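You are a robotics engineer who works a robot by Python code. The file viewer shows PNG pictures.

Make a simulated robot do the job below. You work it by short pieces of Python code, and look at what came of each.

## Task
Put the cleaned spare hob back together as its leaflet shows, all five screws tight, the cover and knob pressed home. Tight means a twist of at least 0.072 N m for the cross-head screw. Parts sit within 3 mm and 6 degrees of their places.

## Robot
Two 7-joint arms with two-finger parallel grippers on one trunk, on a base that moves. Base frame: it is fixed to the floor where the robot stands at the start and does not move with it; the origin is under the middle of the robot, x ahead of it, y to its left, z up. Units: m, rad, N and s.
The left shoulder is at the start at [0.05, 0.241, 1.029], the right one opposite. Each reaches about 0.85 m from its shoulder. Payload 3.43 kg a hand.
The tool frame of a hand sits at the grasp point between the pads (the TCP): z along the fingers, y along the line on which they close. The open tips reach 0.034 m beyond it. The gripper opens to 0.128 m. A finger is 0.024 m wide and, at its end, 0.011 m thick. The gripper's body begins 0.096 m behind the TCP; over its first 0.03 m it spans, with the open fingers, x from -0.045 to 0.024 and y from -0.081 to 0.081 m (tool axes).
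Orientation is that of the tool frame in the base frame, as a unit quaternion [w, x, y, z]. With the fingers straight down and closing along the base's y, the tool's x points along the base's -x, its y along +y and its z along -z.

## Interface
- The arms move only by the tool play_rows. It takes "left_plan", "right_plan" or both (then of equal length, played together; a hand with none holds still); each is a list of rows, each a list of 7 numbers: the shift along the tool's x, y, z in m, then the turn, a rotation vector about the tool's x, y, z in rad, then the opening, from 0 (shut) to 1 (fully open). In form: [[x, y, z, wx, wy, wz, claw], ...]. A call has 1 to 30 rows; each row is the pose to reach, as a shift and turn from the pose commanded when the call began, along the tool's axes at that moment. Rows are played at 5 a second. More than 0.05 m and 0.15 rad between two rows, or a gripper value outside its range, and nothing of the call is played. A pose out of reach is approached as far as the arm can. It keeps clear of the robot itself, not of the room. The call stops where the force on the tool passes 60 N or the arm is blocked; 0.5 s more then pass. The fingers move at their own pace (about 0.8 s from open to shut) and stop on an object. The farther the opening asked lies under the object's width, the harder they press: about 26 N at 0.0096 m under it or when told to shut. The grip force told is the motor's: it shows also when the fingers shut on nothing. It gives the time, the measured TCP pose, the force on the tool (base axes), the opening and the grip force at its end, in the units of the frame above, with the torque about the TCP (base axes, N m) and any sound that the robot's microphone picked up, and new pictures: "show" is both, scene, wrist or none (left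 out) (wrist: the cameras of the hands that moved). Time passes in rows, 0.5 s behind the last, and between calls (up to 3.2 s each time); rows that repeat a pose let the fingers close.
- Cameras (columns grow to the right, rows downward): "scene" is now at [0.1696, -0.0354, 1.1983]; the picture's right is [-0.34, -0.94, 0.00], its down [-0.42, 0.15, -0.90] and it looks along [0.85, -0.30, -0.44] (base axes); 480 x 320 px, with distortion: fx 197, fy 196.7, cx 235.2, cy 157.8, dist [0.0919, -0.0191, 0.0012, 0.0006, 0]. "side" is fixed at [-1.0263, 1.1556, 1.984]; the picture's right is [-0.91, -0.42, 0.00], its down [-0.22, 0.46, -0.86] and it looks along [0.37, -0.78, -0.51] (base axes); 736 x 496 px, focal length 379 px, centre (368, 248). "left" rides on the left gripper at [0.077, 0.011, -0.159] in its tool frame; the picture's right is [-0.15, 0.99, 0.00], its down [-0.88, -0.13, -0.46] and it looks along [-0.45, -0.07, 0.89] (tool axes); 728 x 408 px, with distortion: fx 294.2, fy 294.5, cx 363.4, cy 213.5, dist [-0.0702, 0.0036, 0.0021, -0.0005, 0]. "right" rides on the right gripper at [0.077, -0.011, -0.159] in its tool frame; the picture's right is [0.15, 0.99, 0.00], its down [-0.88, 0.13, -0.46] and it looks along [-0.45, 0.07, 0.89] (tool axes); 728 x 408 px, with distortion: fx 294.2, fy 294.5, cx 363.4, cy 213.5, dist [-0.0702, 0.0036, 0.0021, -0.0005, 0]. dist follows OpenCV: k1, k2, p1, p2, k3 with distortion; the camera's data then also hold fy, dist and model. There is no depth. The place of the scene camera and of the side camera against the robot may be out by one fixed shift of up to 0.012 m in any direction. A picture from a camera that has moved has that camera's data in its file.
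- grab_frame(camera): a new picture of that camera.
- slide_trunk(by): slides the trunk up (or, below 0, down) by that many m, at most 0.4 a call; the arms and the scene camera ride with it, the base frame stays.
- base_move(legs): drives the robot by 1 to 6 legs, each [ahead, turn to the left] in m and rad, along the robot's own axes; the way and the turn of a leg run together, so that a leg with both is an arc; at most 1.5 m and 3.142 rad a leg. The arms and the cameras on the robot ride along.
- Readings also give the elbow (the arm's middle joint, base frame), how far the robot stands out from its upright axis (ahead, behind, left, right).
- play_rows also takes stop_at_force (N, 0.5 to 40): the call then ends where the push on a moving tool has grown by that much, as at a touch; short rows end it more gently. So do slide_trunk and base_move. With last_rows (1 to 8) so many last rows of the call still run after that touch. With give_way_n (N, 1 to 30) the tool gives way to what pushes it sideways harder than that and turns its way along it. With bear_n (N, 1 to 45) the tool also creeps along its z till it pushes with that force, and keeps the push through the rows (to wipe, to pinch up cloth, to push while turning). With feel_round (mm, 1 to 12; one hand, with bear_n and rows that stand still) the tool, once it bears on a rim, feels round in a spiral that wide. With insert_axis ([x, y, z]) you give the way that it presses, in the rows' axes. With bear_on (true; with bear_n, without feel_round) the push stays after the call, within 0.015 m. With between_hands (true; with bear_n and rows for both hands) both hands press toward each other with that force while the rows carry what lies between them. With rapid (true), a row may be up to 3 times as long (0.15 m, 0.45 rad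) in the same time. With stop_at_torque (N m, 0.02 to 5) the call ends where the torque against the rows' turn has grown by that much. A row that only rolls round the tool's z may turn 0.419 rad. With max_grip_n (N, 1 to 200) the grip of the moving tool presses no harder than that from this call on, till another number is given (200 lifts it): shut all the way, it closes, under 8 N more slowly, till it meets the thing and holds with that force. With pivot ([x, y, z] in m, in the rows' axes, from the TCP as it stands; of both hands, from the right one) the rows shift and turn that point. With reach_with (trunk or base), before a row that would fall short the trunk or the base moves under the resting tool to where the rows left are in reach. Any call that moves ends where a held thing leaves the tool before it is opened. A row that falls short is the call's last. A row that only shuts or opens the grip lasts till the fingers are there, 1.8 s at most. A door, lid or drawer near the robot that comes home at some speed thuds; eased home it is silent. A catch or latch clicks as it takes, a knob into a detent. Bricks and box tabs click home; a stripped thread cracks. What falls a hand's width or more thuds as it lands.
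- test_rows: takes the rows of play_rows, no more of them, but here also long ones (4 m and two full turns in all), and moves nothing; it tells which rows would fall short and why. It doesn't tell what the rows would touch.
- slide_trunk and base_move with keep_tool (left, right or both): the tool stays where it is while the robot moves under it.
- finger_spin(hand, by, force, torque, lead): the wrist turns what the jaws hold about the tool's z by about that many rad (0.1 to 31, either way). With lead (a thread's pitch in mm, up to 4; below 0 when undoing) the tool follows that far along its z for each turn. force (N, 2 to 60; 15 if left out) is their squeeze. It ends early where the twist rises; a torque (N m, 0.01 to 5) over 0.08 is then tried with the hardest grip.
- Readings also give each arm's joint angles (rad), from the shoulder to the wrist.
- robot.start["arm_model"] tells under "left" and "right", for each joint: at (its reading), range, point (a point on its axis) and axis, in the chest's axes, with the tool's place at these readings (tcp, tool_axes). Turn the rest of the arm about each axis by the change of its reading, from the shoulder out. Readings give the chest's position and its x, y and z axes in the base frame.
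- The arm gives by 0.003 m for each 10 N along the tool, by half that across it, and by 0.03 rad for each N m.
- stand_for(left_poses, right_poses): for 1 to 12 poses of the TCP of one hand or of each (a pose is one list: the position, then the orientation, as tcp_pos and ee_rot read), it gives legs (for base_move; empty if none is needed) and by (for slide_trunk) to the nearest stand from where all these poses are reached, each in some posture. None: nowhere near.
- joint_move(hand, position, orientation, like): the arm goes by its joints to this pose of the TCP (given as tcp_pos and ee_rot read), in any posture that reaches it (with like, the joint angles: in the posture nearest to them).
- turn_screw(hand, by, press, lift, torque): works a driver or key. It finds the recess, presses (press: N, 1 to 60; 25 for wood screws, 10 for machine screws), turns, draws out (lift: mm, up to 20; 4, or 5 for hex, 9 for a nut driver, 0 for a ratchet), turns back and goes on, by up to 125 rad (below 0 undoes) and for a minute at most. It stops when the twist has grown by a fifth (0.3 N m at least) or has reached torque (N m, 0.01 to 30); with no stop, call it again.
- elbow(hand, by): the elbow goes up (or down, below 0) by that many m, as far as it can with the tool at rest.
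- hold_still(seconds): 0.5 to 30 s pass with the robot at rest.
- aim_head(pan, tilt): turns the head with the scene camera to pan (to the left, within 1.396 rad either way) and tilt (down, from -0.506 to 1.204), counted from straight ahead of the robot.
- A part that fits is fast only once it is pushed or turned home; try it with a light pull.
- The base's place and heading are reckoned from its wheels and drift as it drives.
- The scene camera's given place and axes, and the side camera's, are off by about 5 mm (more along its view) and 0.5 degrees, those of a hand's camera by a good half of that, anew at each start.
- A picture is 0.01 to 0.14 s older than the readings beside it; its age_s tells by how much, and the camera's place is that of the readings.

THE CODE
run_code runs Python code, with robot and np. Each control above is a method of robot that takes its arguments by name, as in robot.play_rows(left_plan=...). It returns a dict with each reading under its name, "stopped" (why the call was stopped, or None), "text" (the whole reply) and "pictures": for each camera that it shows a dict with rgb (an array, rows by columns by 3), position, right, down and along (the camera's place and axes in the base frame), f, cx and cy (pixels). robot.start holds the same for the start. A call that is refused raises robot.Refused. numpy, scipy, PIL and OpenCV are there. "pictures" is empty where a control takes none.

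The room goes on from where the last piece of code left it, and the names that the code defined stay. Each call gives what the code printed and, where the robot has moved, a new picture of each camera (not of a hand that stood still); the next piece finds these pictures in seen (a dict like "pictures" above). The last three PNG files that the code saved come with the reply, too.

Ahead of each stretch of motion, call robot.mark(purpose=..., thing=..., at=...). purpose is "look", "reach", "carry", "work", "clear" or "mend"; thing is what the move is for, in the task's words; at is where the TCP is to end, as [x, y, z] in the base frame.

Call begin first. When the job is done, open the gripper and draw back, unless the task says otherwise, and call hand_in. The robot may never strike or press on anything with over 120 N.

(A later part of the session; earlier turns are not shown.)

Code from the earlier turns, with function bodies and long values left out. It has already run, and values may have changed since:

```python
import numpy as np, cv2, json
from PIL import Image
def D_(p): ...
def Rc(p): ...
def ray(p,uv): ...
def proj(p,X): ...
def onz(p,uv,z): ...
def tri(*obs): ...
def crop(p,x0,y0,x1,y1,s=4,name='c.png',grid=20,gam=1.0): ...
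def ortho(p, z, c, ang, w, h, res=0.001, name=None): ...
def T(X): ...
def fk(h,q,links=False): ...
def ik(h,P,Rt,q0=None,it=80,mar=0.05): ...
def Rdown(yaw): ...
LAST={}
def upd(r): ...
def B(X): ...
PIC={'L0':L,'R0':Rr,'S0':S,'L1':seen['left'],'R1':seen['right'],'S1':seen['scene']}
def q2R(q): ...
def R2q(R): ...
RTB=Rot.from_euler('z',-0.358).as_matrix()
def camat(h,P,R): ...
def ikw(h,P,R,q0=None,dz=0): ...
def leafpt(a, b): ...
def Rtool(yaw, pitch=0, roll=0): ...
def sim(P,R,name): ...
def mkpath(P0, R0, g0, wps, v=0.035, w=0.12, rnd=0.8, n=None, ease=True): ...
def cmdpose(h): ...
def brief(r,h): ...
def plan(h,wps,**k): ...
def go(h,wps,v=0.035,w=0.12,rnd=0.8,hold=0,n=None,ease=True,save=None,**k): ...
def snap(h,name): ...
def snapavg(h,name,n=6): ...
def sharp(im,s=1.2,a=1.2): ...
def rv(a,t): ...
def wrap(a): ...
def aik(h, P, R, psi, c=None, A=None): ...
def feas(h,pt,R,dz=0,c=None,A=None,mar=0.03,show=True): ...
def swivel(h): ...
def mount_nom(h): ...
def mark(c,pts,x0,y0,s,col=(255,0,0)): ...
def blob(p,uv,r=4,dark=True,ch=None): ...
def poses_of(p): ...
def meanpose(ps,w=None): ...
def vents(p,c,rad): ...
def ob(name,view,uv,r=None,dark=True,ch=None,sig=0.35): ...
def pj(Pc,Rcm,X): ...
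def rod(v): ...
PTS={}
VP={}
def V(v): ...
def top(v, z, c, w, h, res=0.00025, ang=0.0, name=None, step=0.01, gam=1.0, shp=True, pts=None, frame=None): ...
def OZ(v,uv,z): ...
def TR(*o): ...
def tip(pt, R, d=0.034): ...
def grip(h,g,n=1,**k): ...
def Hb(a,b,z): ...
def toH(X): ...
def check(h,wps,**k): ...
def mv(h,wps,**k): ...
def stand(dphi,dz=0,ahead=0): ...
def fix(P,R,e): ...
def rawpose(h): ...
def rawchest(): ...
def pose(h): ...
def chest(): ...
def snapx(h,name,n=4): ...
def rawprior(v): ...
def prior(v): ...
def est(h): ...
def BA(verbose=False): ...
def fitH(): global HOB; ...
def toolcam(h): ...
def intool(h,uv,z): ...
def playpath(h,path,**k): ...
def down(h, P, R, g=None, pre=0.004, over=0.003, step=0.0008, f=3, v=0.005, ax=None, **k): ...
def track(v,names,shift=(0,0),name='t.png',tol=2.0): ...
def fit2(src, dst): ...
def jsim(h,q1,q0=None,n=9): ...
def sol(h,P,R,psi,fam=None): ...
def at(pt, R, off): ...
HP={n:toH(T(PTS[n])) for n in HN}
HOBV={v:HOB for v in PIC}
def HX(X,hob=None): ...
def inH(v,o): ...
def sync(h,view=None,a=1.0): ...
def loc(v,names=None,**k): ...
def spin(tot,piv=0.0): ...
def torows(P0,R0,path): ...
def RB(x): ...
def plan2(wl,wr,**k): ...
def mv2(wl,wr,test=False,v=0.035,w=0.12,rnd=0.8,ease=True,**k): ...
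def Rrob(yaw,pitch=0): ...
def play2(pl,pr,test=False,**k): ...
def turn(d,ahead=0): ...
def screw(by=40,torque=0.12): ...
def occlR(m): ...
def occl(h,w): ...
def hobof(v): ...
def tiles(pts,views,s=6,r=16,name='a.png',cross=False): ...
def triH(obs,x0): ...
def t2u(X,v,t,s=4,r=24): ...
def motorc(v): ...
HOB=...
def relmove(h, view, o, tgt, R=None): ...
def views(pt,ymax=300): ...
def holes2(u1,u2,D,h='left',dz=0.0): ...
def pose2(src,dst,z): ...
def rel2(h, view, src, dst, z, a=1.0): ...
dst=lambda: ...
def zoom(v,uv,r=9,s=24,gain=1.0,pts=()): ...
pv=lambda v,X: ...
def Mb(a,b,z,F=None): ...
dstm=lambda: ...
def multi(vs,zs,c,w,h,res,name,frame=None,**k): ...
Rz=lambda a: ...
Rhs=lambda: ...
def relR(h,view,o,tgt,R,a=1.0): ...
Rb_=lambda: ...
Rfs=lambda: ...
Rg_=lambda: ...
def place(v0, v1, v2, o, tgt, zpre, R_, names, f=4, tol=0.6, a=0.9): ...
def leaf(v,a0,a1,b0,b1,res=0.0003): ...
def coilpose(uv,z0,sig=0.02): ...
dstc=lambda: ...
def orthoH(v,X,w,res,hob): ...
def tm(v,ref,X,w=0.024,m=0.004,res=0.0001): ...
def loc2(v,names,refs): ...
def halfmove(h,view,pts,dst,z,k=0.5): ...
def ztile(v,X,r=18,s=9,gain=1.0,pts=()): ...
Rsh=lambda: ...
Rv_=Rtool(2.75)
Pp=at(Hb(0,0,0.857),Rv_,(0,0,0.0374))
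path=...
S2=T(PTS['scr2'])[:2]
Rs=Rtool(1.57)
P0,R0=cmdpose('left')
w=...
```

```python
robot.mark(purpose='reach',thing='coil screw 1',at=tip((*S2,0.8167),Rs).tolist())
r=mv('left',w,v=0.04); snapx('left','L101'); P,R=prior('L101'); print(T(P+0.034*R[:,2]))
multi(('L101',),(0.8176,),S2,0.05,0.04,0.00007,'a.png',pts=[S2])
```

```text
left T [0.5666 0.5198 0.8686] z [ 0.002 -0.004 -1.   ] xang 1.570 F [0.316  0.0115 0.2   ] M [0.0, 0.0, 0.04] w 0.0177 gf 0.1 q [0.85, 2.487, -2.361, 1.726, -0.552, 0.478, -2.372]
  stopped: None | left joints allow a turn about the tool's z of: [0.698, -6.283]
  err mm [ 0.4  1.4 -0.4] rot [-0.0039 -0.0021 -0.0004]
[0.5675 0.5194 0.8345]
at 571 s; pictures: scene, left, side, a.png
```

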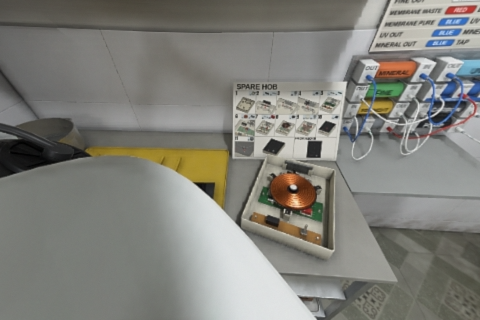

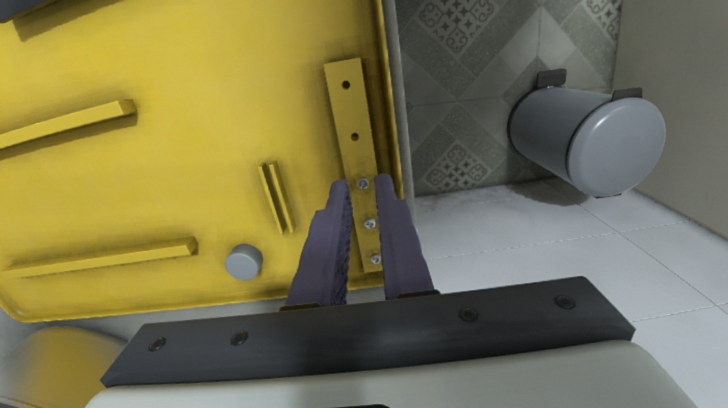

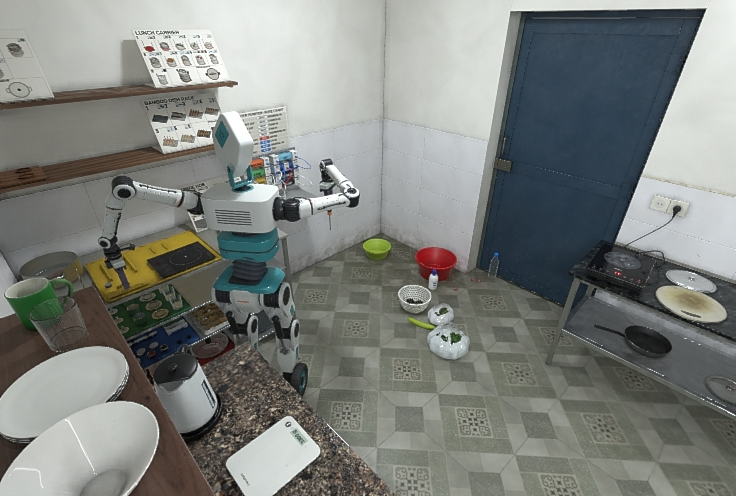

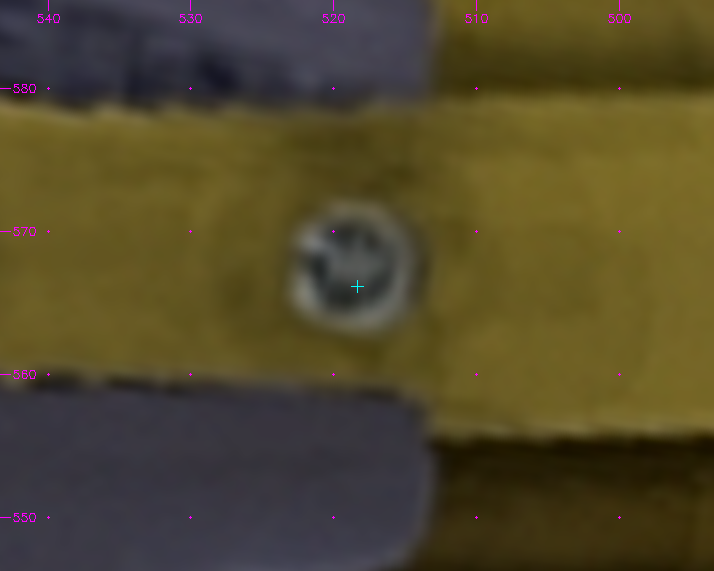

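```python
def pickscrew(v0,v1,head):
    Pv,Rv=prior(v0); tv=T(Pv+0.034*Rv[:,2]); Pc,Rcm=cmdpose('left')
    e=np.r_[0.6*(np.array(head)-tv[:2]),0.8167-tv[2]]
    r=down('left',Pc+RTB@e,Rcm,0.14,pre=0.002,over=0.002,step=0.001,f=3,v=0.005)
    r=grip('left',0.0,n=2,max_grip_n=18); snapx('left',v1); P,R=prior(v1); print(T(P+0.034*R[:,2]))
    return r
r=pickscrew('L101','L102',(0.5675,0.5187))
assert 0.007<r['left_gripper_width']<0.009
Rq=Rtool(HOB[1]-np.pi/3+np.pi); scT=np.array([0,0,0.0374])
Pq=at(Hb(0.044,-0.0762,0.8408),Rq,scT)
robot.mark(purpose='carry',thing='coil screw 1',at=Pq.tolist())
sync('left'); P0,R0=cmdpose('left')
w1=[(P0+[0,0,0.022],R0,0),(P0+[0,0,0.045],R0,0),(tip((0.66,0.45,0.895),Rs),Rs,0),(tip((0.78,0.32,0.905),Rs),Rs,0)]
w2=[(tip((0.80,-0.10,0.905),Rq),Rq,0),(Pq+[0,0,0.055],Rq,0),(Pq+[0,0,0.018],Rq,0)]
print(check('left',w1),check('left',w1+w2))
Image.fromarray(zoom('L102',(362.4,192),r=22,s=12,gain=1.2)).save('a.png')
```

```text
left T [0.5665 0.5182 0.8498] z [ 0.002 -0.001 -1.   ] xang 1.570 F [-0.4103 -0.9009  2.3   ] M [-0.03, 0.05, 0.03] w 0.0173 gf 0.1 q [0.894, 2.449, -2.403, 1.709, -0.559, 0.443, -2.363]
  stopped: None | left joints allow a turn about the tool's z of: [0.873, -6.283]
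left T [0.5653 0.5178 0.8495] z [-0.001 -0.002 -1.   ] xang 1.572 F [-1.9426  0.3409  3.1   ] M [-0.01, 0.02, 0.0] w 0.0084 gf 19.9 q [0.894, 2.449, -2.405, 1.707, -0.56, 0.443, -2.361]
  stopped: None | left joints allow a turn about the tool's z of: [0.873, -6.283]
[0.5662 0.5178 0.8158]
TEST 31 left hand would fall short: row 26, 27, 28, 29, 30 (row 26: joint 1, 2 at its end (1 is at the shoulder); short by 0.004 m and 0.0 rad; another posture of the arm reaches the last pose; with reach_with the robot looks for a place from which the rows are in reach)
True False
at 574 s; pictures: scene, left, side, a.png
```

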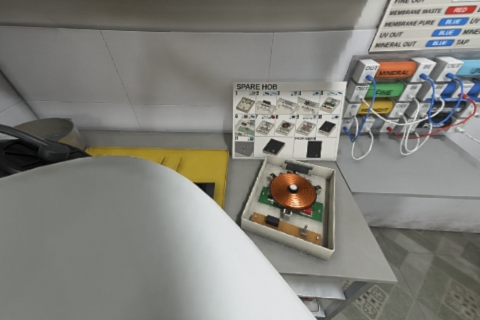

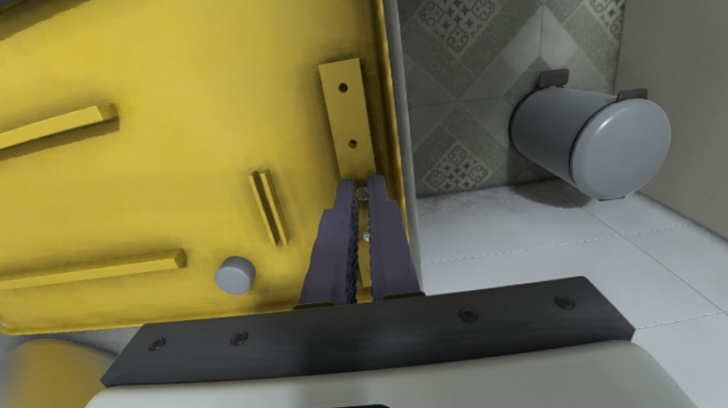

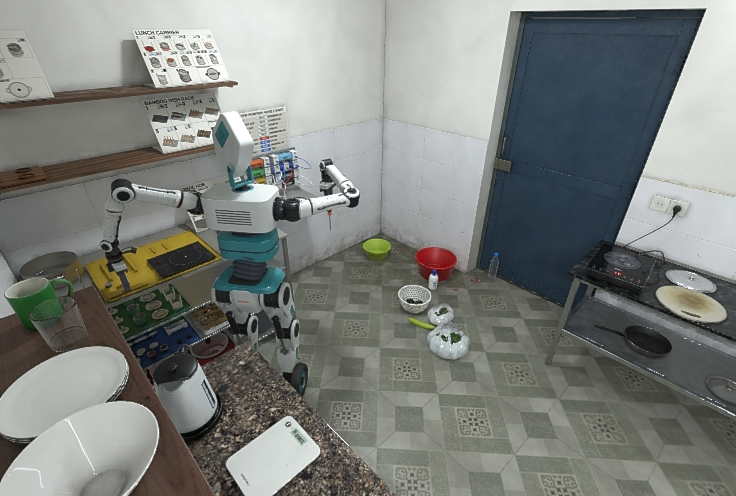

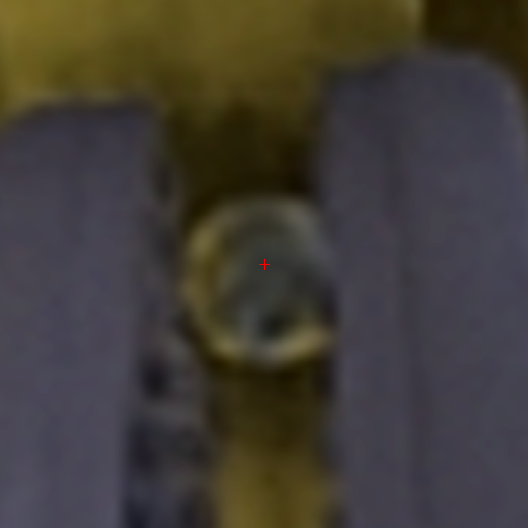

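```python
import io,contextlib
def quiet(f,*a,**k):
    with contextlib.redirect_stdout(io.StringIO()): return f(*a,**k)
lift=[(P0+RTB@np.array([0.0008,0.0003,0.022]),R0,0),(P0+RTB@np.array([0.0008,0.0003,0.045]),R0,0)]
for m1 in ((0.70,0.48),(0.74,0.50),(0.68,0.42)):
  for m2 in ((0.80,0.33),(0.85,0.33),(0.88,0.25)):
    for z in (0.875,0.895):
      w=lift+[(tip((*m1,z),Rs),Rs,0),(tip((*m2,z),Rs),Rs,0),(tip((0.83,-0.06,0.90),Rq),Rq,0),(Pq+[0,0,0.05],Rq,0),(Pq+[0,0,0.018],Rq,0)]
      print(m1,m2,z,quiet(check,'left',w,v=0.045),len(plan('left',w,v=0.045)[0]))
```

```text
(0.7, 0.48) (0.8, 0.33) 0.875 False 25
(0.7, 0.48) (0.8, 0.33) 0.895 False 25
(0.7, 0.48) (0.85, 0.33) 0.875 False 26
(0.7, 0.48) (0.85, 0.33) 0.895 False 26
(0.7, 0.48) (0.88, 0.25) 0.875 False 26
(0.7, 0.48) (0.88, 0.25) 0.895 False 26
(0.74, 0.5) (0.8, 0.33) 0.875 False 26
(0.74, 0.5) (0.8, 0.33) 0.895 False 26
(0.74, 0.5) (0.85, 0.33) 0.875 False 26
(0.74, 0.5) (0.85, 0.33) 0.895 False 26
(0.74, 0.5) (0.88, 0.25) 0.875 False 27
(0.74, 0.5) (0.88, 0.25) 0.895 False 27
(0.68, 0.42) (0.8, 0.33) 0.875 False 25
(0.68, 0.42) (0.8, 0.33) 0.895 False 25
(0.68, 0.42) (0.85, 0.33) 0.875 False 26
(0.68, 0.42) (0.85, 0.33) 0.895 False 26
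(0.68, 0.42) (0.88, 0.25) 0.875 False 25
(0.68, 0.42) (0.88, 0.25) 0.895 False 26
at 574 s; pictures: scene, side
```

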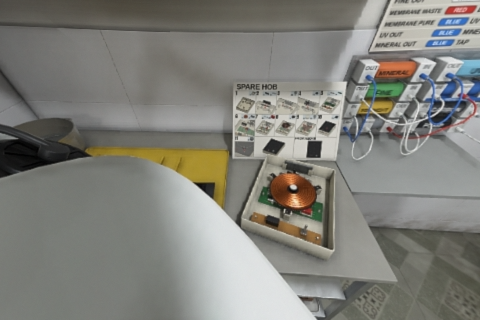

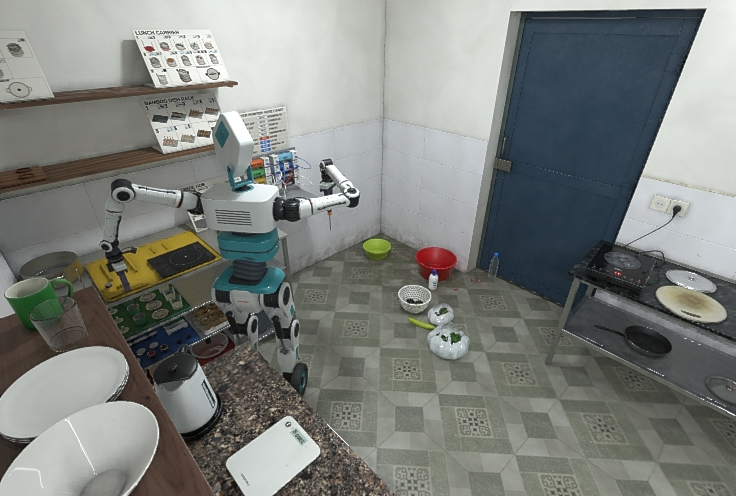

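```python
def carryscrew(Pq,Rq,dx=(0.0008,0.0003)):
    P0,R0=cmdpose('left'); d=RTB@np.array([*dx,0])
    w1=[(P0+d+[0,0,0.022],R0,0),(P0+d+[0,0,0.045],R0,0),(tip((0.66,0.45,0.895),Rs),Rs,0),(tip((0.78,0.32,0.905),Rs),Rs,0)]
    mv('left',w1,v=0.035)
    Rt=RTB.T@Rq; yq=np.arctan2(-Rt[1,0],-Rt[0,0])%(2*np.pi); Rm=Rtool(1.57+0.8*(yq-1.57)); q=T(Pq)
    w2=[(tip((0.78+0.8*(q[0]-0.78),q[1]+0.1,0.905),Rm),Rm,0),(Pq+[0,0,0.055],Rq,0),(Pq+[0,0,0.018],Rq,0)]
    return mv('left',w2,v=0.04)
r=carryscrew(Pq,Rq); snapx('left','L103')
loc2('L103',['v6','v9','vent5','v8'],{'gR':'L63'}); print(inH('L103',scT))
a1=top('L103',0.8388,(0.044,-0.0762),0.04,0.04,0.00007,frame=HOB,pts=[(0.044,-0.0762)],gam=0.8)
a2=zoom('L103',(362.4,192),r=26,s=11,gain=1.2)[:a1.shape[0]]
Image.fromarray(np.hstack([a1,a2])).save('a.png')
```

```text
left T [0.7793 0.3198 0.9376] z [ 0.  0. -1.] xang 1.568 F [-0.2224  0.0236  0.4   ] M [0.04, 0.01, 0.0] w 0.0084 gf 19.3 q [0.072, 2.34, -1.344, 1.85, -0.449, 0.56, -1.703]
  stopped: None | left joints allow a turn about the tool's z of: [1.745, -5.934]
  err mm [-0.7 -0.2 -1.4] rot [ 0.      0.     -0.0021]
left T [ 0.7814 -0.2832  0.8964] z [ 0.006 -0.001 -1.   ] xang 1.775 F [ 0.2581  0.7372 -0.1   ] M [0.02, -0.05, 0.04] w 0.0084 gf 20.0 q [1.236, 0.494, -1.194, 1.021, -1.937, 1.59, -0.012]
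  stopped: None | left joints allow a turn about the tool's z of: [2.967, -3.142]
  err mm [-4.1  1.5  0.2] rot [-0.0012 -0.0062  0.0009]
gR [ 0.2 -0.5] 0.59
L103 hob moved [-0.1 -0.3  0.1] view [0.  0.  0.1] res [0.4 0.2 0.3 0.5 0.3] HOB [ 0.7677 -0.1988] -0.3203
[ 41.7402 -76.8771 859.6572]
at 583 s; pictures: scene, left, side, t.png, a.png
```

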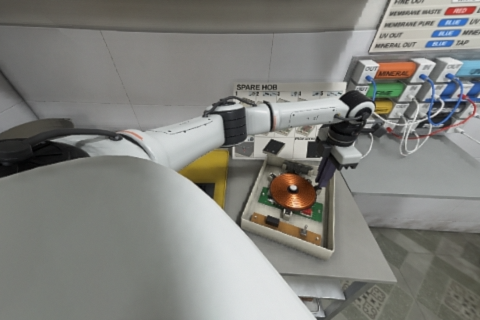

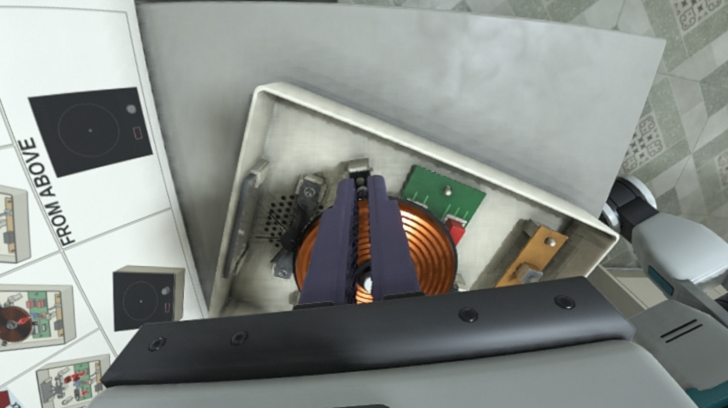

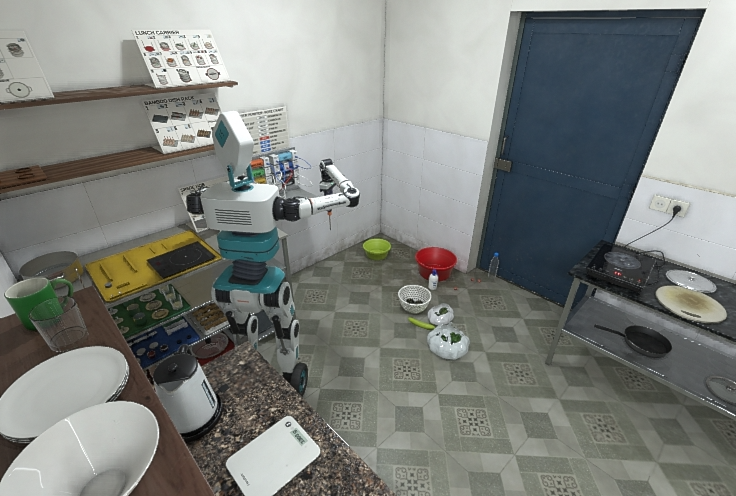

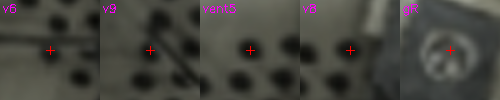

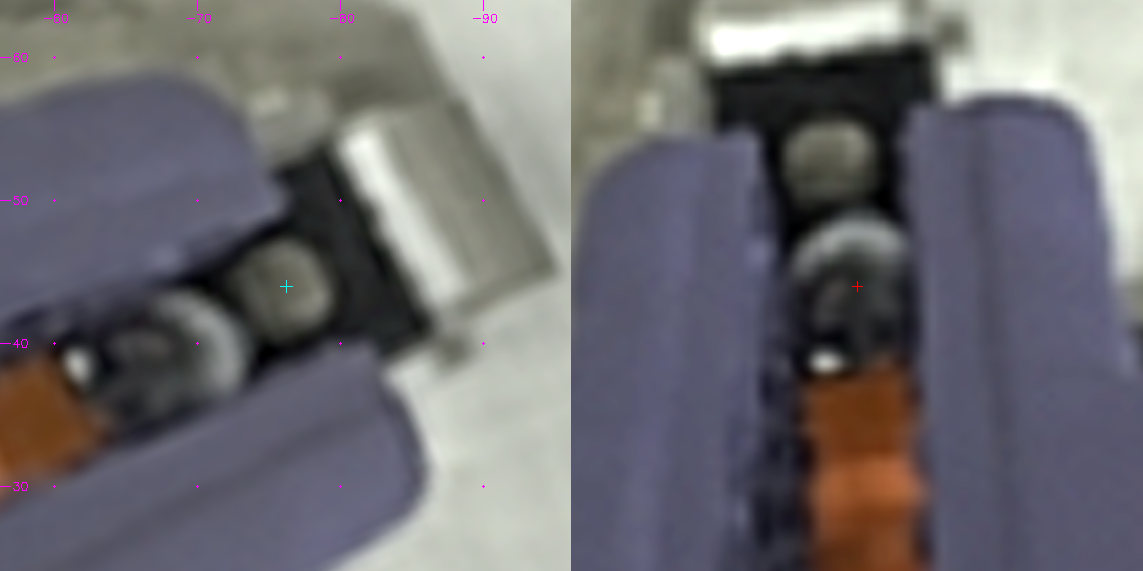

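```python
def insertscrew(v0,v1,v2,post,names,refs,k=0.7):
    tg=lambda:[Hb(*HP[post][:2],0)]
    P,R,hh=halfmove('left',v0,[scT],tg(),0.8515,k=k)
    r=mv('left',[(P,R,0)],v=0.002,stop_at_force=4); snapx('left',v1); loc2(v1,names,refs); x=inH(v1,scT); print(x)
    if r['stopped'] or np.linalg.norm(x[:2]-HP[post][:2]*1000)>1.3: print('look again'); return
    P,R,hh=halfmove('left',v1,[scT],tg(),0.8408,k=0.5)
    r=down('left',P,R,0,pre=hh-0.001,over=0.003,step=0.0008,f=3.5,v=0.002)
    snapx('left',v2); loc2(v2,names,refs); print(inH(v2,scT))
    Image.fromarray(np.hstack([zoom(v,(362.4,192),r=26,s=10,gain=1.2) for v in (v1,v2)])).save('a.png')
scT=intool('left',(362.3,192.8),0.0357); scT[2]=0.0374; print(scT)
insertscrew('L103','L104','L105','postR',['v6','v9','vent5','v8'],{'gR':'L63'})
```

```text
[-0.0005 -0.0003  0.0374]
left T [ 0.7861 -0.2853  0.8861] z [ 0.006 -0.001 -1.   ] xang 1.775 F [0.6556 0.2453 0.4   ] M [0.02, -0.01, -0.02] w 0.0084 gf 19.8 q [1.225, 0.483, -1.197, 0.991, -1.943, 1.569, -0.026]
  stopped: None | left joints allow a turn about the tool's z of: [2.967, -3.142]
  err mm [-1.  -0.2 -1.9] rot [-0.0012 -0.0062  0.0009]
gR [0.2 0. ] 0.53
L104 hob moved [-0.1 -0.   1.9] view [ 0.  -0.   0.1] res [0.2 0.2 0.2 0.4 0.2] HOB [ 0.7676 -0.1988] -0.3184
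[ 44.3861 -76.2561 849.3965]
left T [ 0.785  -0.286   0.8775] z [ 0.009 -0.    -1.   ] xang 1.772 F [0.6556 0.2453 0.1   ] M [-0.01, -0.02, 0.01] w 0.0082 gf 15.2 q [1.213, 0.478, -1.203, 0.983, -1.948, 1.552, -0.03]
  stopped: stopped in row 12 (left hand): the force on the tool changed by as much as was asked; the commanded pose now lies on the row's line, as far along as the tool got | left joints allow a turn about the tool's z of: [2.967, -3.142] / stopped in row 12 (left hand): the force on the tool changed by as much as was asked; the commanded pose now lies on the row's line, as far along as the tool got
gR [-0.1 -0.8] 0.54
L105 hob moved [-0.3 -0.5 -1.5] view [0. 0. 0.] res [0.3 0.6 0.1 0.5 0.2] HOB [ 0.7673 -0.1993] -0.32
[ 44.0015 -75.9493 840.719 ]
at 588 s; pictures: scene, left, side, t.png, a.png
```

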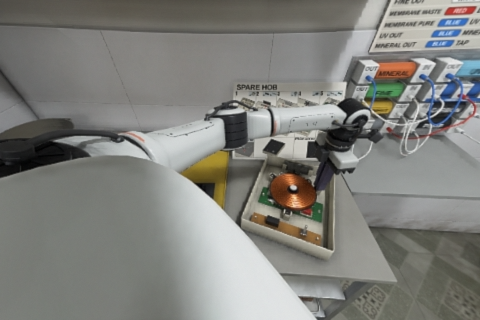

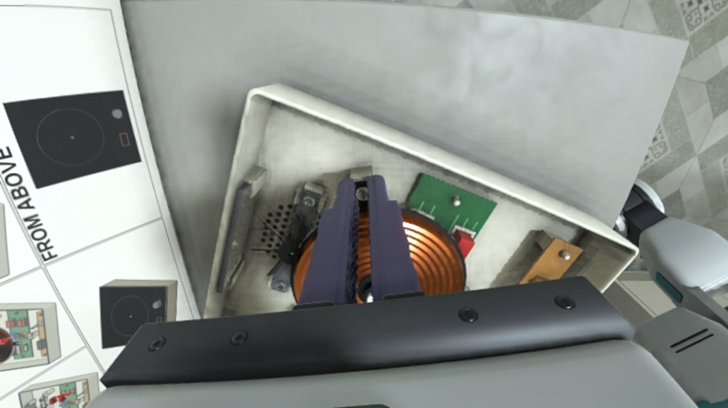

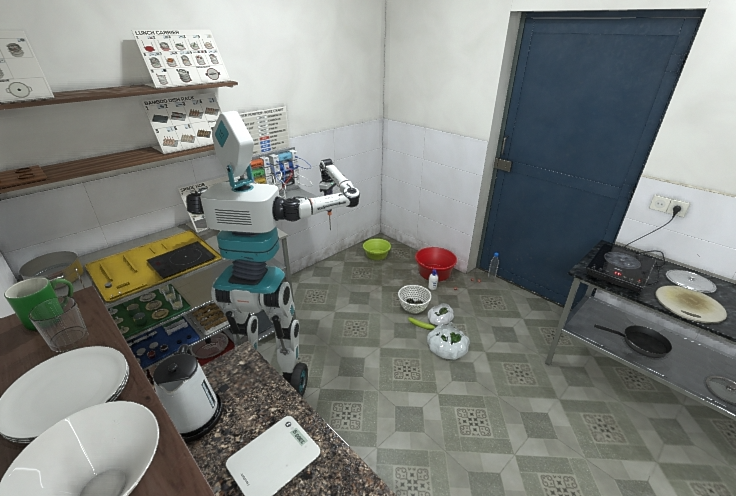

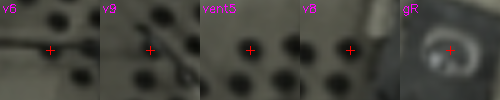

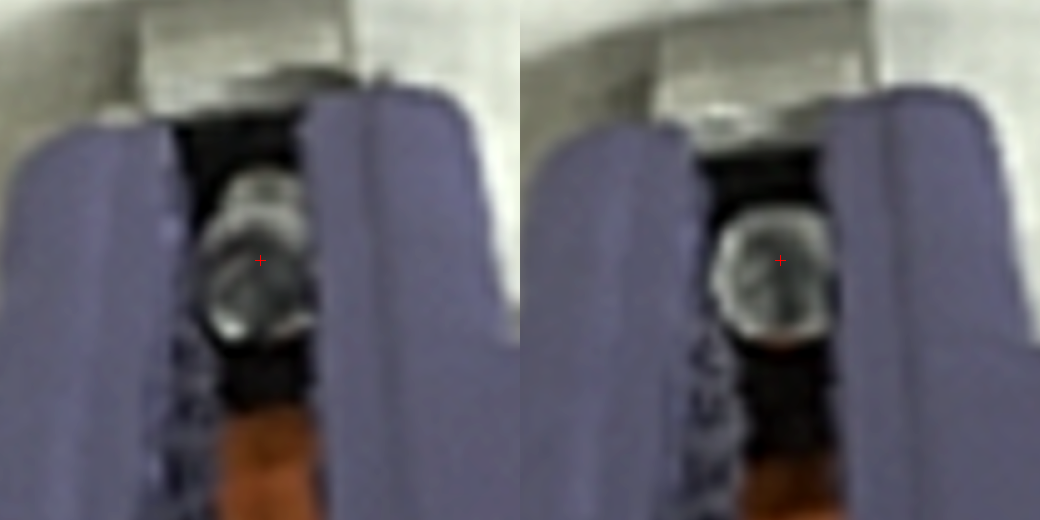

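```python
def toscrew(S,v0,v1,thing,prev):
    sync('left',v0); P0,R0=cmdpose('left'); Rt=RTB.T@R0; y0=np.arctan2(-Rt[1,0],-Rt[0,0])%(2*np.pi); q=T(P0)
    Ra=Rtool(y0+0.2*(1.57-y0)); Rb=Rtool(y0+0.75*(1.57-y0))
    w=[(P0+[0,0,0.05],R0,0.14),(tip((0.78+0.7*(q[0]-0.78),q[1]+0.12,0.905),Ra),Ra,0.14),(tip((0.72,0.33,0.90),Rb),Rb,0.14),(tip((S[0]+0.03,S[1]-0.03,0.885),Rs),Rs,0.14),(tip((*S,0.865),Rs),Rs,0.14),(tip((*S,0.834),Rs),Rs,0.14)]
    assert check('left',w+[(tip((*S,0.815),Rs),Rs,0.14)],v=0.04)
    robot.mark(purpose='clear',thing=prev,at=(P0+[0,0,0.05]).tolist()); grip('left',0.13)
    robot.mark(purpose='reach',thing=thing,at=tip((*S,0.8167),Rs).tolist())
    mv('left',w,v=0.04); snapx('left',v1); P,R=prior(v1); print(T(P+0.034*R[:,2]))
    multi((v1,),(0.8176,),S,0.05,0.04,0.00007,'a.png',pts=[S])
S3=np.array([0.5665,0.5538]); toscrew(S3,'L105','L106','coil screw 2','coil screw 1')
```

```text
left T [ 0.7849 -0.2862  0.8775] z [ 0.009 -0.    -1.   ] xang 1.772 F [0.0822 0.3511 0.5   ] M [0.02, -0.02, -0.01] w 0.0165 gf 0.1 q [1.213, 0.478, -1.203, 0.981, -1.948, 1.552, -0.03]
  stopped: None | left joints allow a turn about the tool's z of: [2.967, -3.142]
left T [0.5666 0.5563 0.8689] z [ 0.001  0.002 -1.   ] xang 1.574 F [-0.316  -0.0115 -0.5   ] M [-0.02, -0.01, 0.05] w 0.0178 gf 0.1 q [0.951, 2.492, -2.391, 1.573, -0.576, 0.581, -2.409]
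  stopped: None | left joints allow a turn about the tool's z of: [0.698, -6.283]
  err mm [0.1 2.5 0.9] rot [ 0.0016 -0.0011  0.004 ]
[0.5666 0.5551 0.8352]
at 594 s; pictures: scene, left, side, a.png
```

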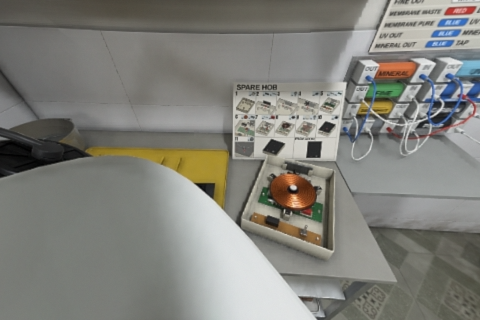

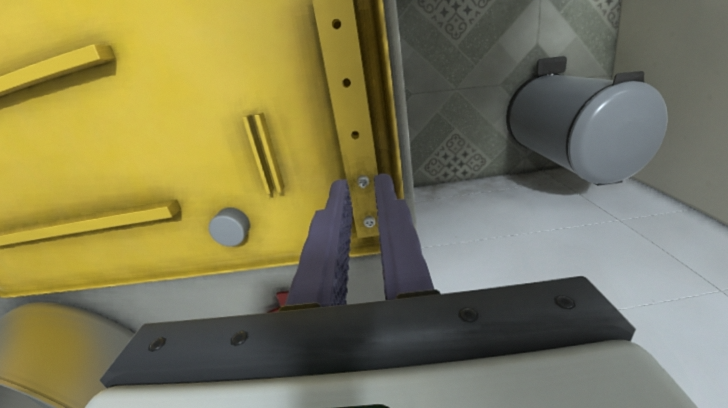

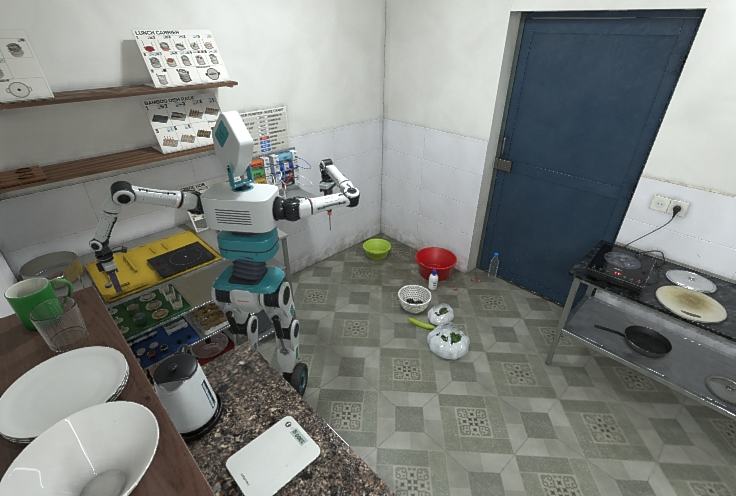

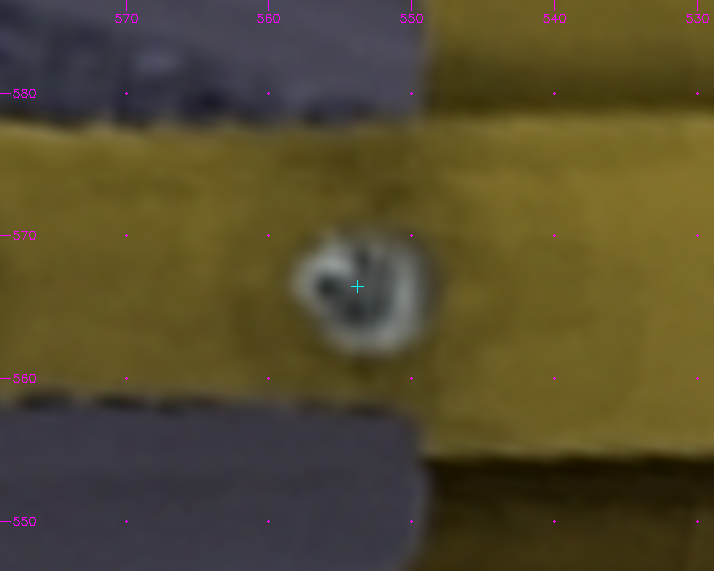

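```python
r=pickscrew('L106','L107',(0.5661,0.5537))
assert 0.007<r['left_gripper_width']<0.009
Rq=Rtool(HOB[1]+np.pi); Pq=at(Hb(-0.088,0,0.8408),Rq,scT)
robot.mark(purpose='carry',thing='coil screw 2',at=Pq.tolist())
F=RTB.T@np.array(r['left_ft_force']); sync('left')
r=carryscrew(Pq,Rq,dx=np.clip(F[:2]*0.00015,-0.0005,0.0005)); snapx('left','L108')
HOBV['L108']=HOB
a1=top('L108',0.8388,(-0.088,0),0.04,0.04,0.00007,frame=HOB,pts=[(-0.088,0)],gam=0.8)
a2=zoom('L108',(362.4,192),r=26,s=11,gain=1.2)[:a1.shape[0]]
Image.fromarray(np.hstack([a1,a2])).save('a.png'); print(inH('L108',scT))
```

```text
left T [0.5655 0.5537 0.8498] z [-0.002  0.004 -1.   ] xang 1.574 F [-0.3854  1.0303  2.3   ] M [-0.12, -0.01, 0.01] w 0.0178 gf 0.0 q [0.995, 2.461, -2.433, 1.555, -0.585, 0.548, -2.398]
  stopped: None | left joints allow a turn about the tool's z of: [0.698, -5.934]
left T [0.5653 0.5536 0.8498] z [-0.006  0.002 -1.   ] xang 1.574 F [-0.4683 -0.1752  3.7   ] M [-0.04, -0.01, 0.01] w 0.0085 gf 14.8 q [0.995, 2.457, -2.433, 1.552, -0.585, 0.553, -2.396]
  stopped: None | left joints allow a turn about the tool's z of: [0.698, -5.934]
[0.566  0.5535 0.8163]
left T [0.7805 0.3191 0.9391] z [ 0.002 -0.001 -1.   ] xang 1.565 F [ 0.3275 -0.3046 -0.4   ] M [0.05, -0.02, -0.03] w 0.0085 gf 15.0 q [0.105, 2.33, -1.349, 1.847, -0.497, 0.571, -1.67]
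  stopped: None | left joints allow a turn about the tool's z of: [1.745, -5.934]
  err mm [ 0.5 -0.9  0.1] rot [-0.0011 -0.0016 -0.0049]
left T [ 0.6816 -0.1732  0.8966] z [ 0.    -0.004 -1.   ] xang 2.819 F [-0.058   0.7257 -0.5   ] M [-0.03, 0.02, 0.0] w 0.0085 gf 14.9 q [-1.045, 2.56, 0.525, 1.831, -1.22, 0.794, 1.436]
  stopped: None | left joints allow a turn about the tool's z of: [4.363, -1.571]
  err mm [-2.5 -1.1  0.4] rot [-0.004  -0.0001 -0.0029]
[-89.5693  -1.5577 859.3212]
at 605 s; pictures: scene, left, side, a.png
```

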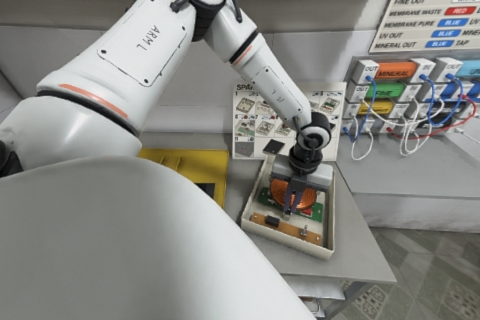

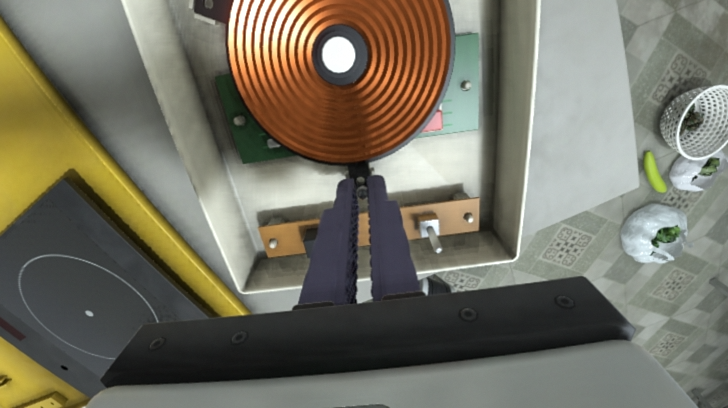

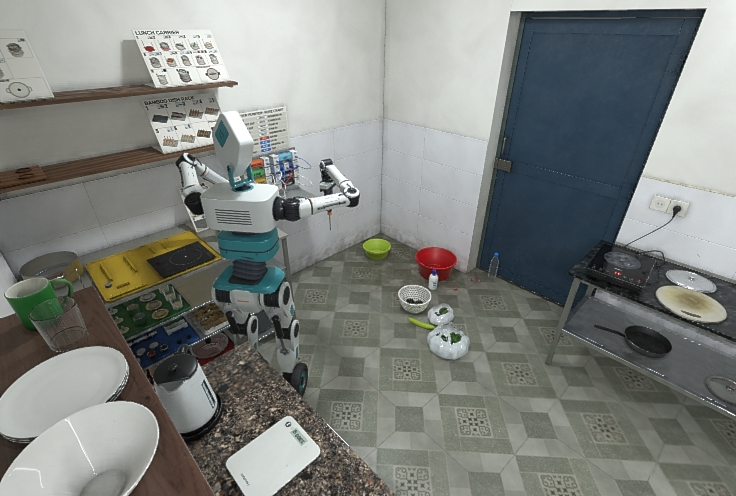

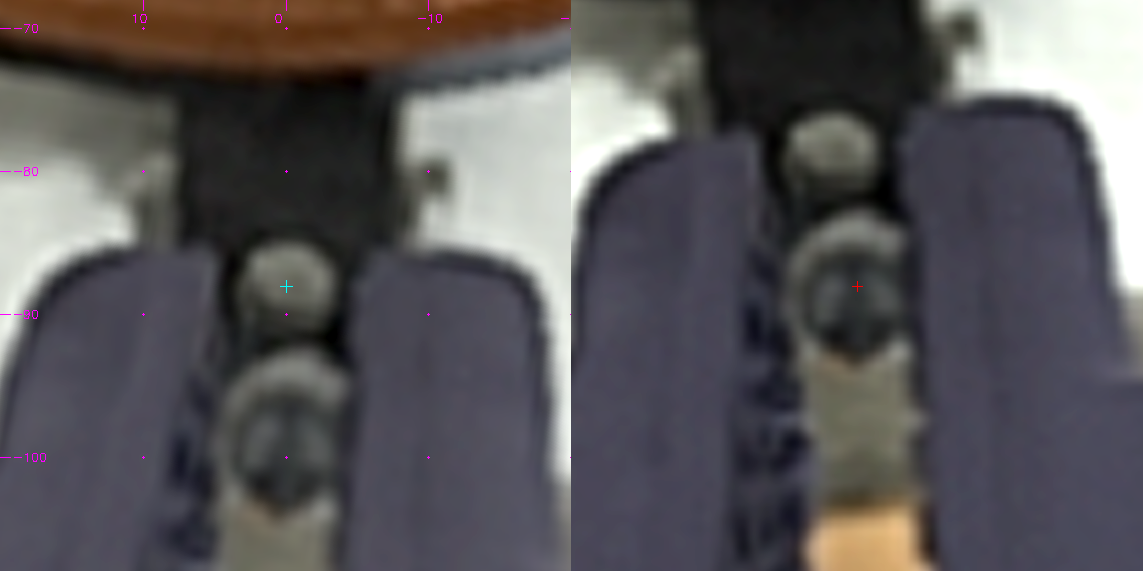

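```python
print(T(LAST['left_elbow']))
VP['L108']=prior('L108'); HOBV['L108']=HOB
HP['sen']=np.array([0,0,0.856]);HP['bR']=np.array([-0.032,-0.088,0.817]);HP['bL']=np.array([-0.032,0.088,0.817]);HP['eL']=np.array([-0.136,0.085,0.832]);HP['eR']=np.array([-0.136,-0.085,0.832])
scT=intool('left',(362.3,192.4),0.0357); scT[2]=0.0374; print(scT)
insertscrew('L108','L109','L110','postF',[],{k:'L108' for k in ('sen','bR','bL','eL','eR')})
```

```text
[0.7067 0.0517 1.3384]
[-0.0002 -0.0003  0.0374]
left T [ 0.6829 -0.1711  0.8892] z [ 0.    -0.004 -1.   ] xang 2.819 F [-0.2224  0.0236  0.    ] M [0.01, -0.02, -0.02] w 0.0085 gf 15.3 q [-1.089, 2.527, 0.572, 1.824, -1.274, 0.824, 1.457]
  stopped: None | left joints allow a turn about the tool's z of: [4.363, -1.571]
  err mm [-2.3  0.2  0.8] rot [-0.004  -0.0001 -0.0029]
sen [-0.4  0.6] 0.97
bR [-0.5  0.6] 0.89
bL [-0.5  0.7] 0.87
eL [-0.8  0.7] 0.93
eR [-0.6  0.6] 0.95
  dropped postF
L109 hob moved [-0.2  0.7  0.1] view [-0.  -0.  -0.2] res [0.1 0.1 0.  0.2 0.1] HOB [ 0.767  -0.1986] -0.3198
[-88.5558  -1.116  852.4737]
left T [ 0.684  -0.1701  0.878 ] z [ 0.    -0.004 -1.   ] xang 2.819 F [0.2581 0.7372 0.3   ] M [0.04, 0.04, -0.01] w 0.0085 gf 15.2 q [-1.115, 2.538, 0.564, 1.812, -1.29, 0.801, 1.466]
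  stopped: stopped in row 14 (left hand): the force on the tool changed by as much as was asked; the commanded pose now lies on the row's line, as far along as the tool got | left joints allow a turn about the tool's z of: [4.363, -1.571] / stopped in row 14 (left hand): the force on the tool changed by as much as was asked; the commanded pose now lies on the row's line, as far along as the tool got
sen [0.4 0. ] 0.97
bR [ 0.3 -0.4] 0.88
bL [0.4 0.5] 0.9
eL [-0.2  0.3] 0.94
eR [-0.1 -0.2] 0.95
  dropped postF
L110 hob moved [ 0.3 -0.1 -0.2] view [-0.   0.  -0.7] res [0.  0.2 0.3 0.2 0.1] HOB [ 0.7674 -0.1987] -0.3201
[-88.2712  -0.3043 840.7358]
at 610 s; pictures: scene, left, side, t.png, a.png
```

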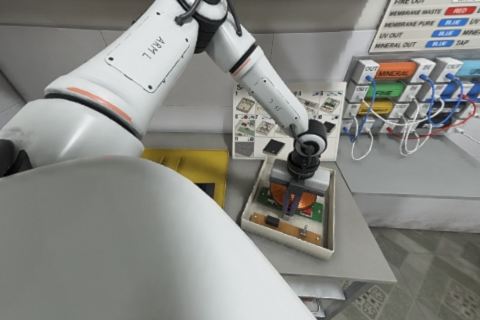

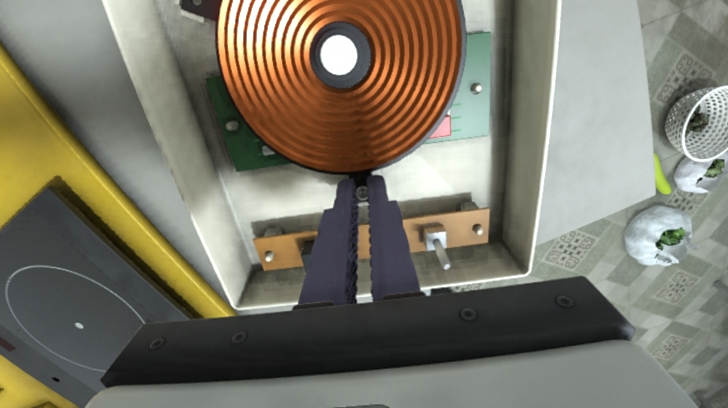

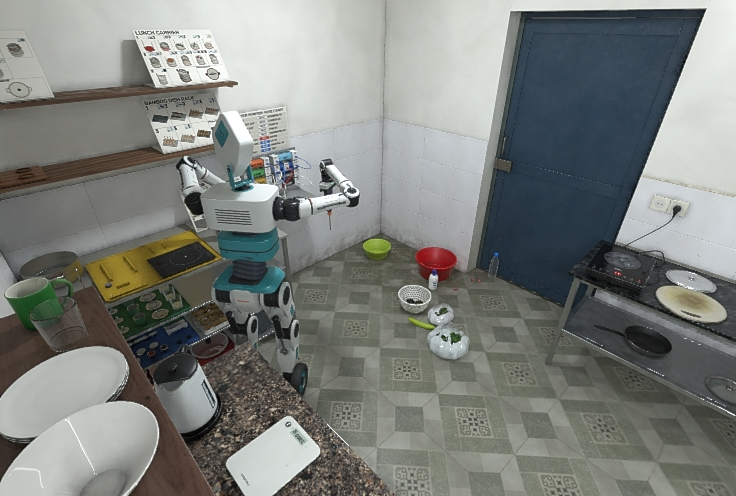

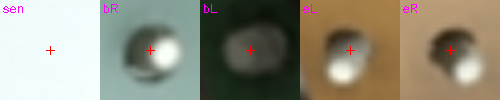

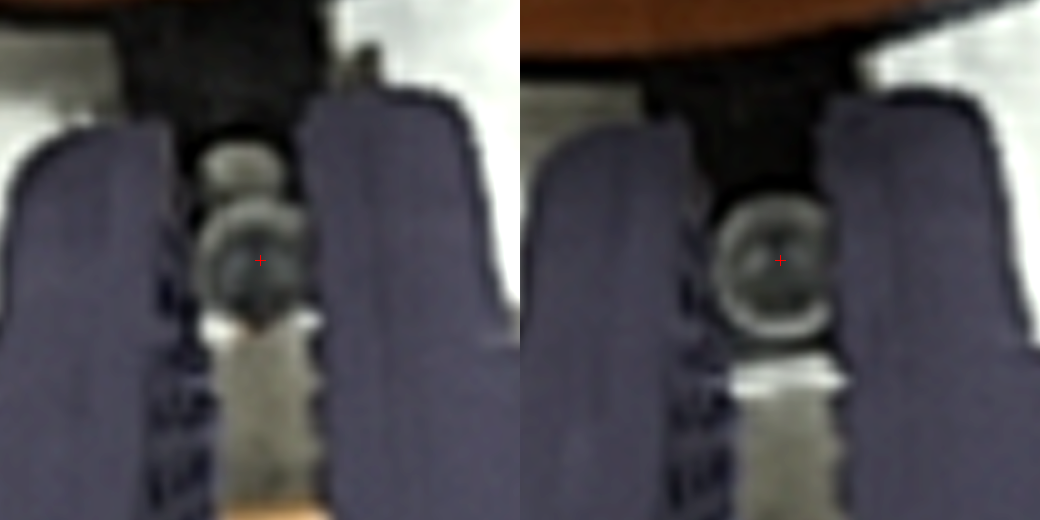

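```python
S4=np.array([0.5655,0.589]); toscrew(S4,'L110','L111','coil screw 3','coil screw 2'); print(T(LAST['left_elbow']))
```

```text
left T [ 0.6839 -0.1703  0.878 ] z [ 0.    -0.004 -1.   ] xang 2.819 F [-0.0465  0.4097 -0.5   ] M [-0.01, -0.02, 0.03] w 0.0165 gf 0.1 q [-1.115, 2.538, 0.564, 1.812, -1.288, 0.801, 1.464]
  stopped: None | left joints allow a turn about the tool's z of: [4.363, -1.571]
left T [0.5646 0.5875 0.8701] z [ 0.003  0.    -1.   ] xang 1.568 F [0.4804 0.7136 1.    ] M [-0.01, 0.03, 0.01] w 0.0174 gf 0.0 q [1.058, 2.515, -2.398, 1.419, -0.627, 0.696, -2.447]
  stopped: None | left joints allow a turn about the tool's z of: [0.524, -5.76]
  err mm [-0.9 -1.5  2.1] rot [ 0.0005 -0.0028 -0.0021]
[0.5651 0.5875 0.8357]
[0.439  0.4245 1.3243]
at 616 s; pictures: scene, left, side, a.png
```

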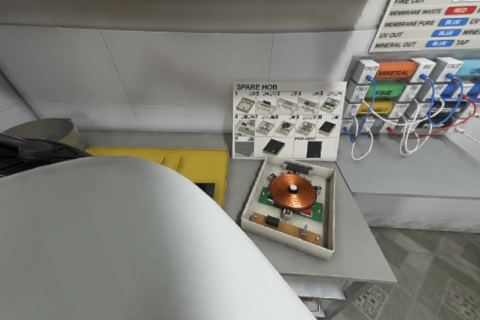

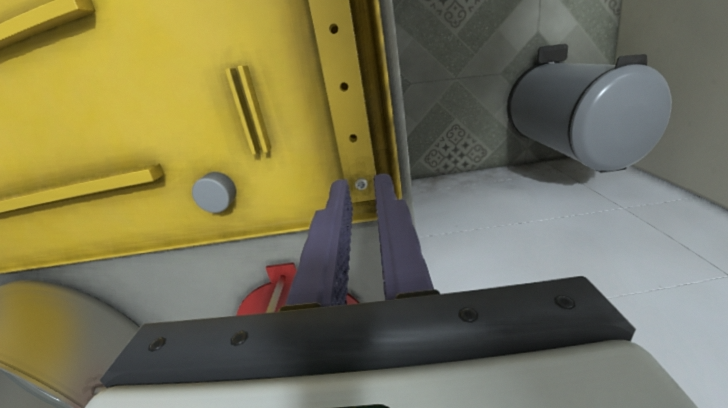

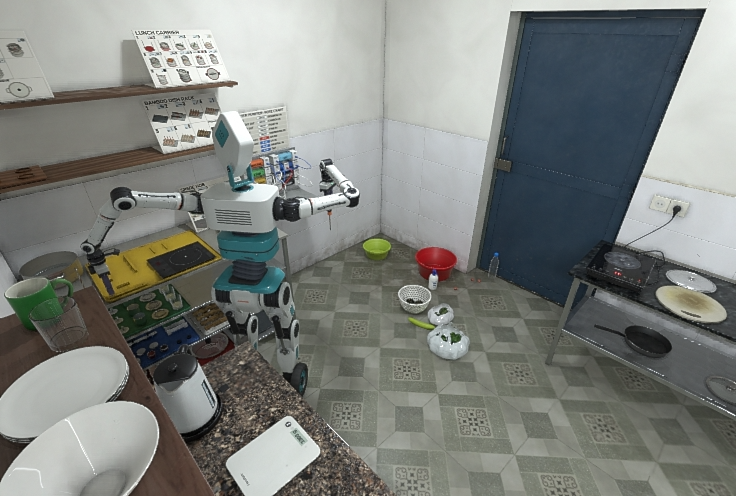

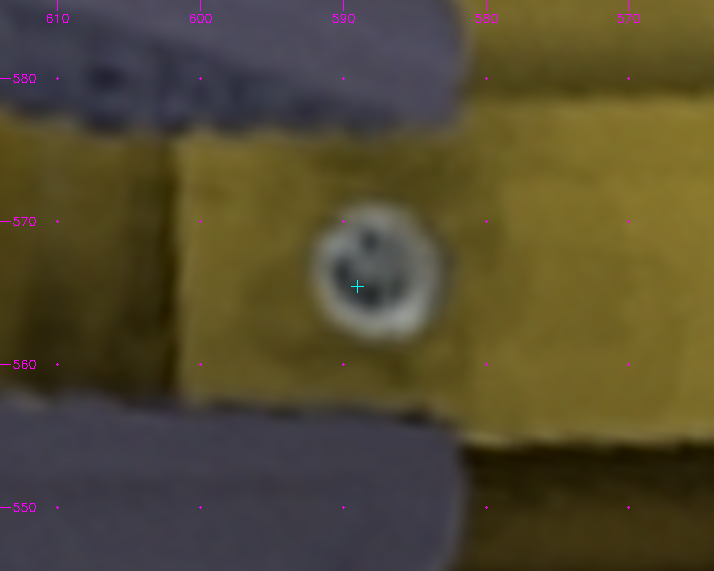

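```python
r=pickscrew('L111','L112',(0.5665,0.588))
assert 0.007<r['left_gripper_width']<0.009
Rq=Rtool(HOB[1]+np.pi/3+np.pi); Pq=at(Hb(0.044,0.0762,0.8408),Rq,scT)
robot.mark(purpose='carry',thing='coil screw 3',at=Pq.tolist())
F=RTB.T@np.array(r['left_ft_force']); sync('left')
r=carryscrew(Pq,Rq,dx=np.clip(F[:2]*0.00015,-0.0005,0.0005)); snapx('left','L113')
HOBV['L113']=HOB; print(T(LAST['left_elbow']))
a1=top('L113',0.8388,(0.044,0.0762),0.04,0.04,0.00007,frame=HOB,pts=[(0.044,0.0762)],gam=0.8)
a2=zoom('L113',(362.4,192),r=26,s=11,gain=1.2)[:a1.shape[0]]
Image.fromarray(np.hstack([a1,a2])).save('a.png'); print(inH('L113',scT))
```

```text
left T [0.5663 0.5907 0.8514] z [ 0.002  0.003 -1.   ] xang 1.568 F [ 0.8888 -0.9487  1.7   ] M [-0.02, 0.0, 0.0] w 0.0174 gf 0.0 q [1.115, 2.487, -2.44, 1.381, -0.637, 0.679, -2.443]
  stopped: None | left joints allow a turn about the tool's z of: [0.698, -5.585]
left T [0.5659 0.5908 0.8513] z [ 0.001  0.002 -1.   ] xang 1.568 F [-1.4514 -0.1159  2.6   ] M [-0.04, 0.05, 0.0] w 0.0082 gf 18.9 q [1.115, 2.485, -2.442, 1.379, -0.637, 0.679, -2.442]
  stopped: None | left joints allow a turn about the tool's z of: [0.698, -5.585]
[0.5656 0.5904 0.8166]
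left T [0.7814 0.3178 0.9387] z [-0.     0.003 -1.   ] xang 1.570 F [ 0.5263 -0.5505  0.1   ] M [0.01, -0.04, -0.01] w 0.0082 gf 18.9 q [0.134, 2.323, -1.344, 1.843, -0.564, 0.586, -1.607]
  stopped: None | left joints allow a turn about the tool's z of: [1.745, -5.934]
  err mm [ 1.4 -2.2 -0.3] rot [ 0.0028  0.0005 -0.0004]
left T [ 0.8361 -0.1408  0.8935] z [ 0.003 -0.001 -1.   ] xang -2.417 F [ 0.6085 -0.1994 -0.1   ] M [0.01, 0.01, -0.03] w 0.0082 gf 19.0 q [-1.089, 2.529, 0.316, 1.377, -0.798, 0.831, 1.805]
  stopped: None | left joints allow a turn about the tool's z of: [4.887, -1.222]
  err mm [ 2.6 -0.5 -2.7] rot [-0.0007 -0.0027 -0.0029]
[0.715  0.0569 1.3205]
[ 46.603   76.0535 856.9202]
at 628 s; pictures: scene, left, side, a.png
```

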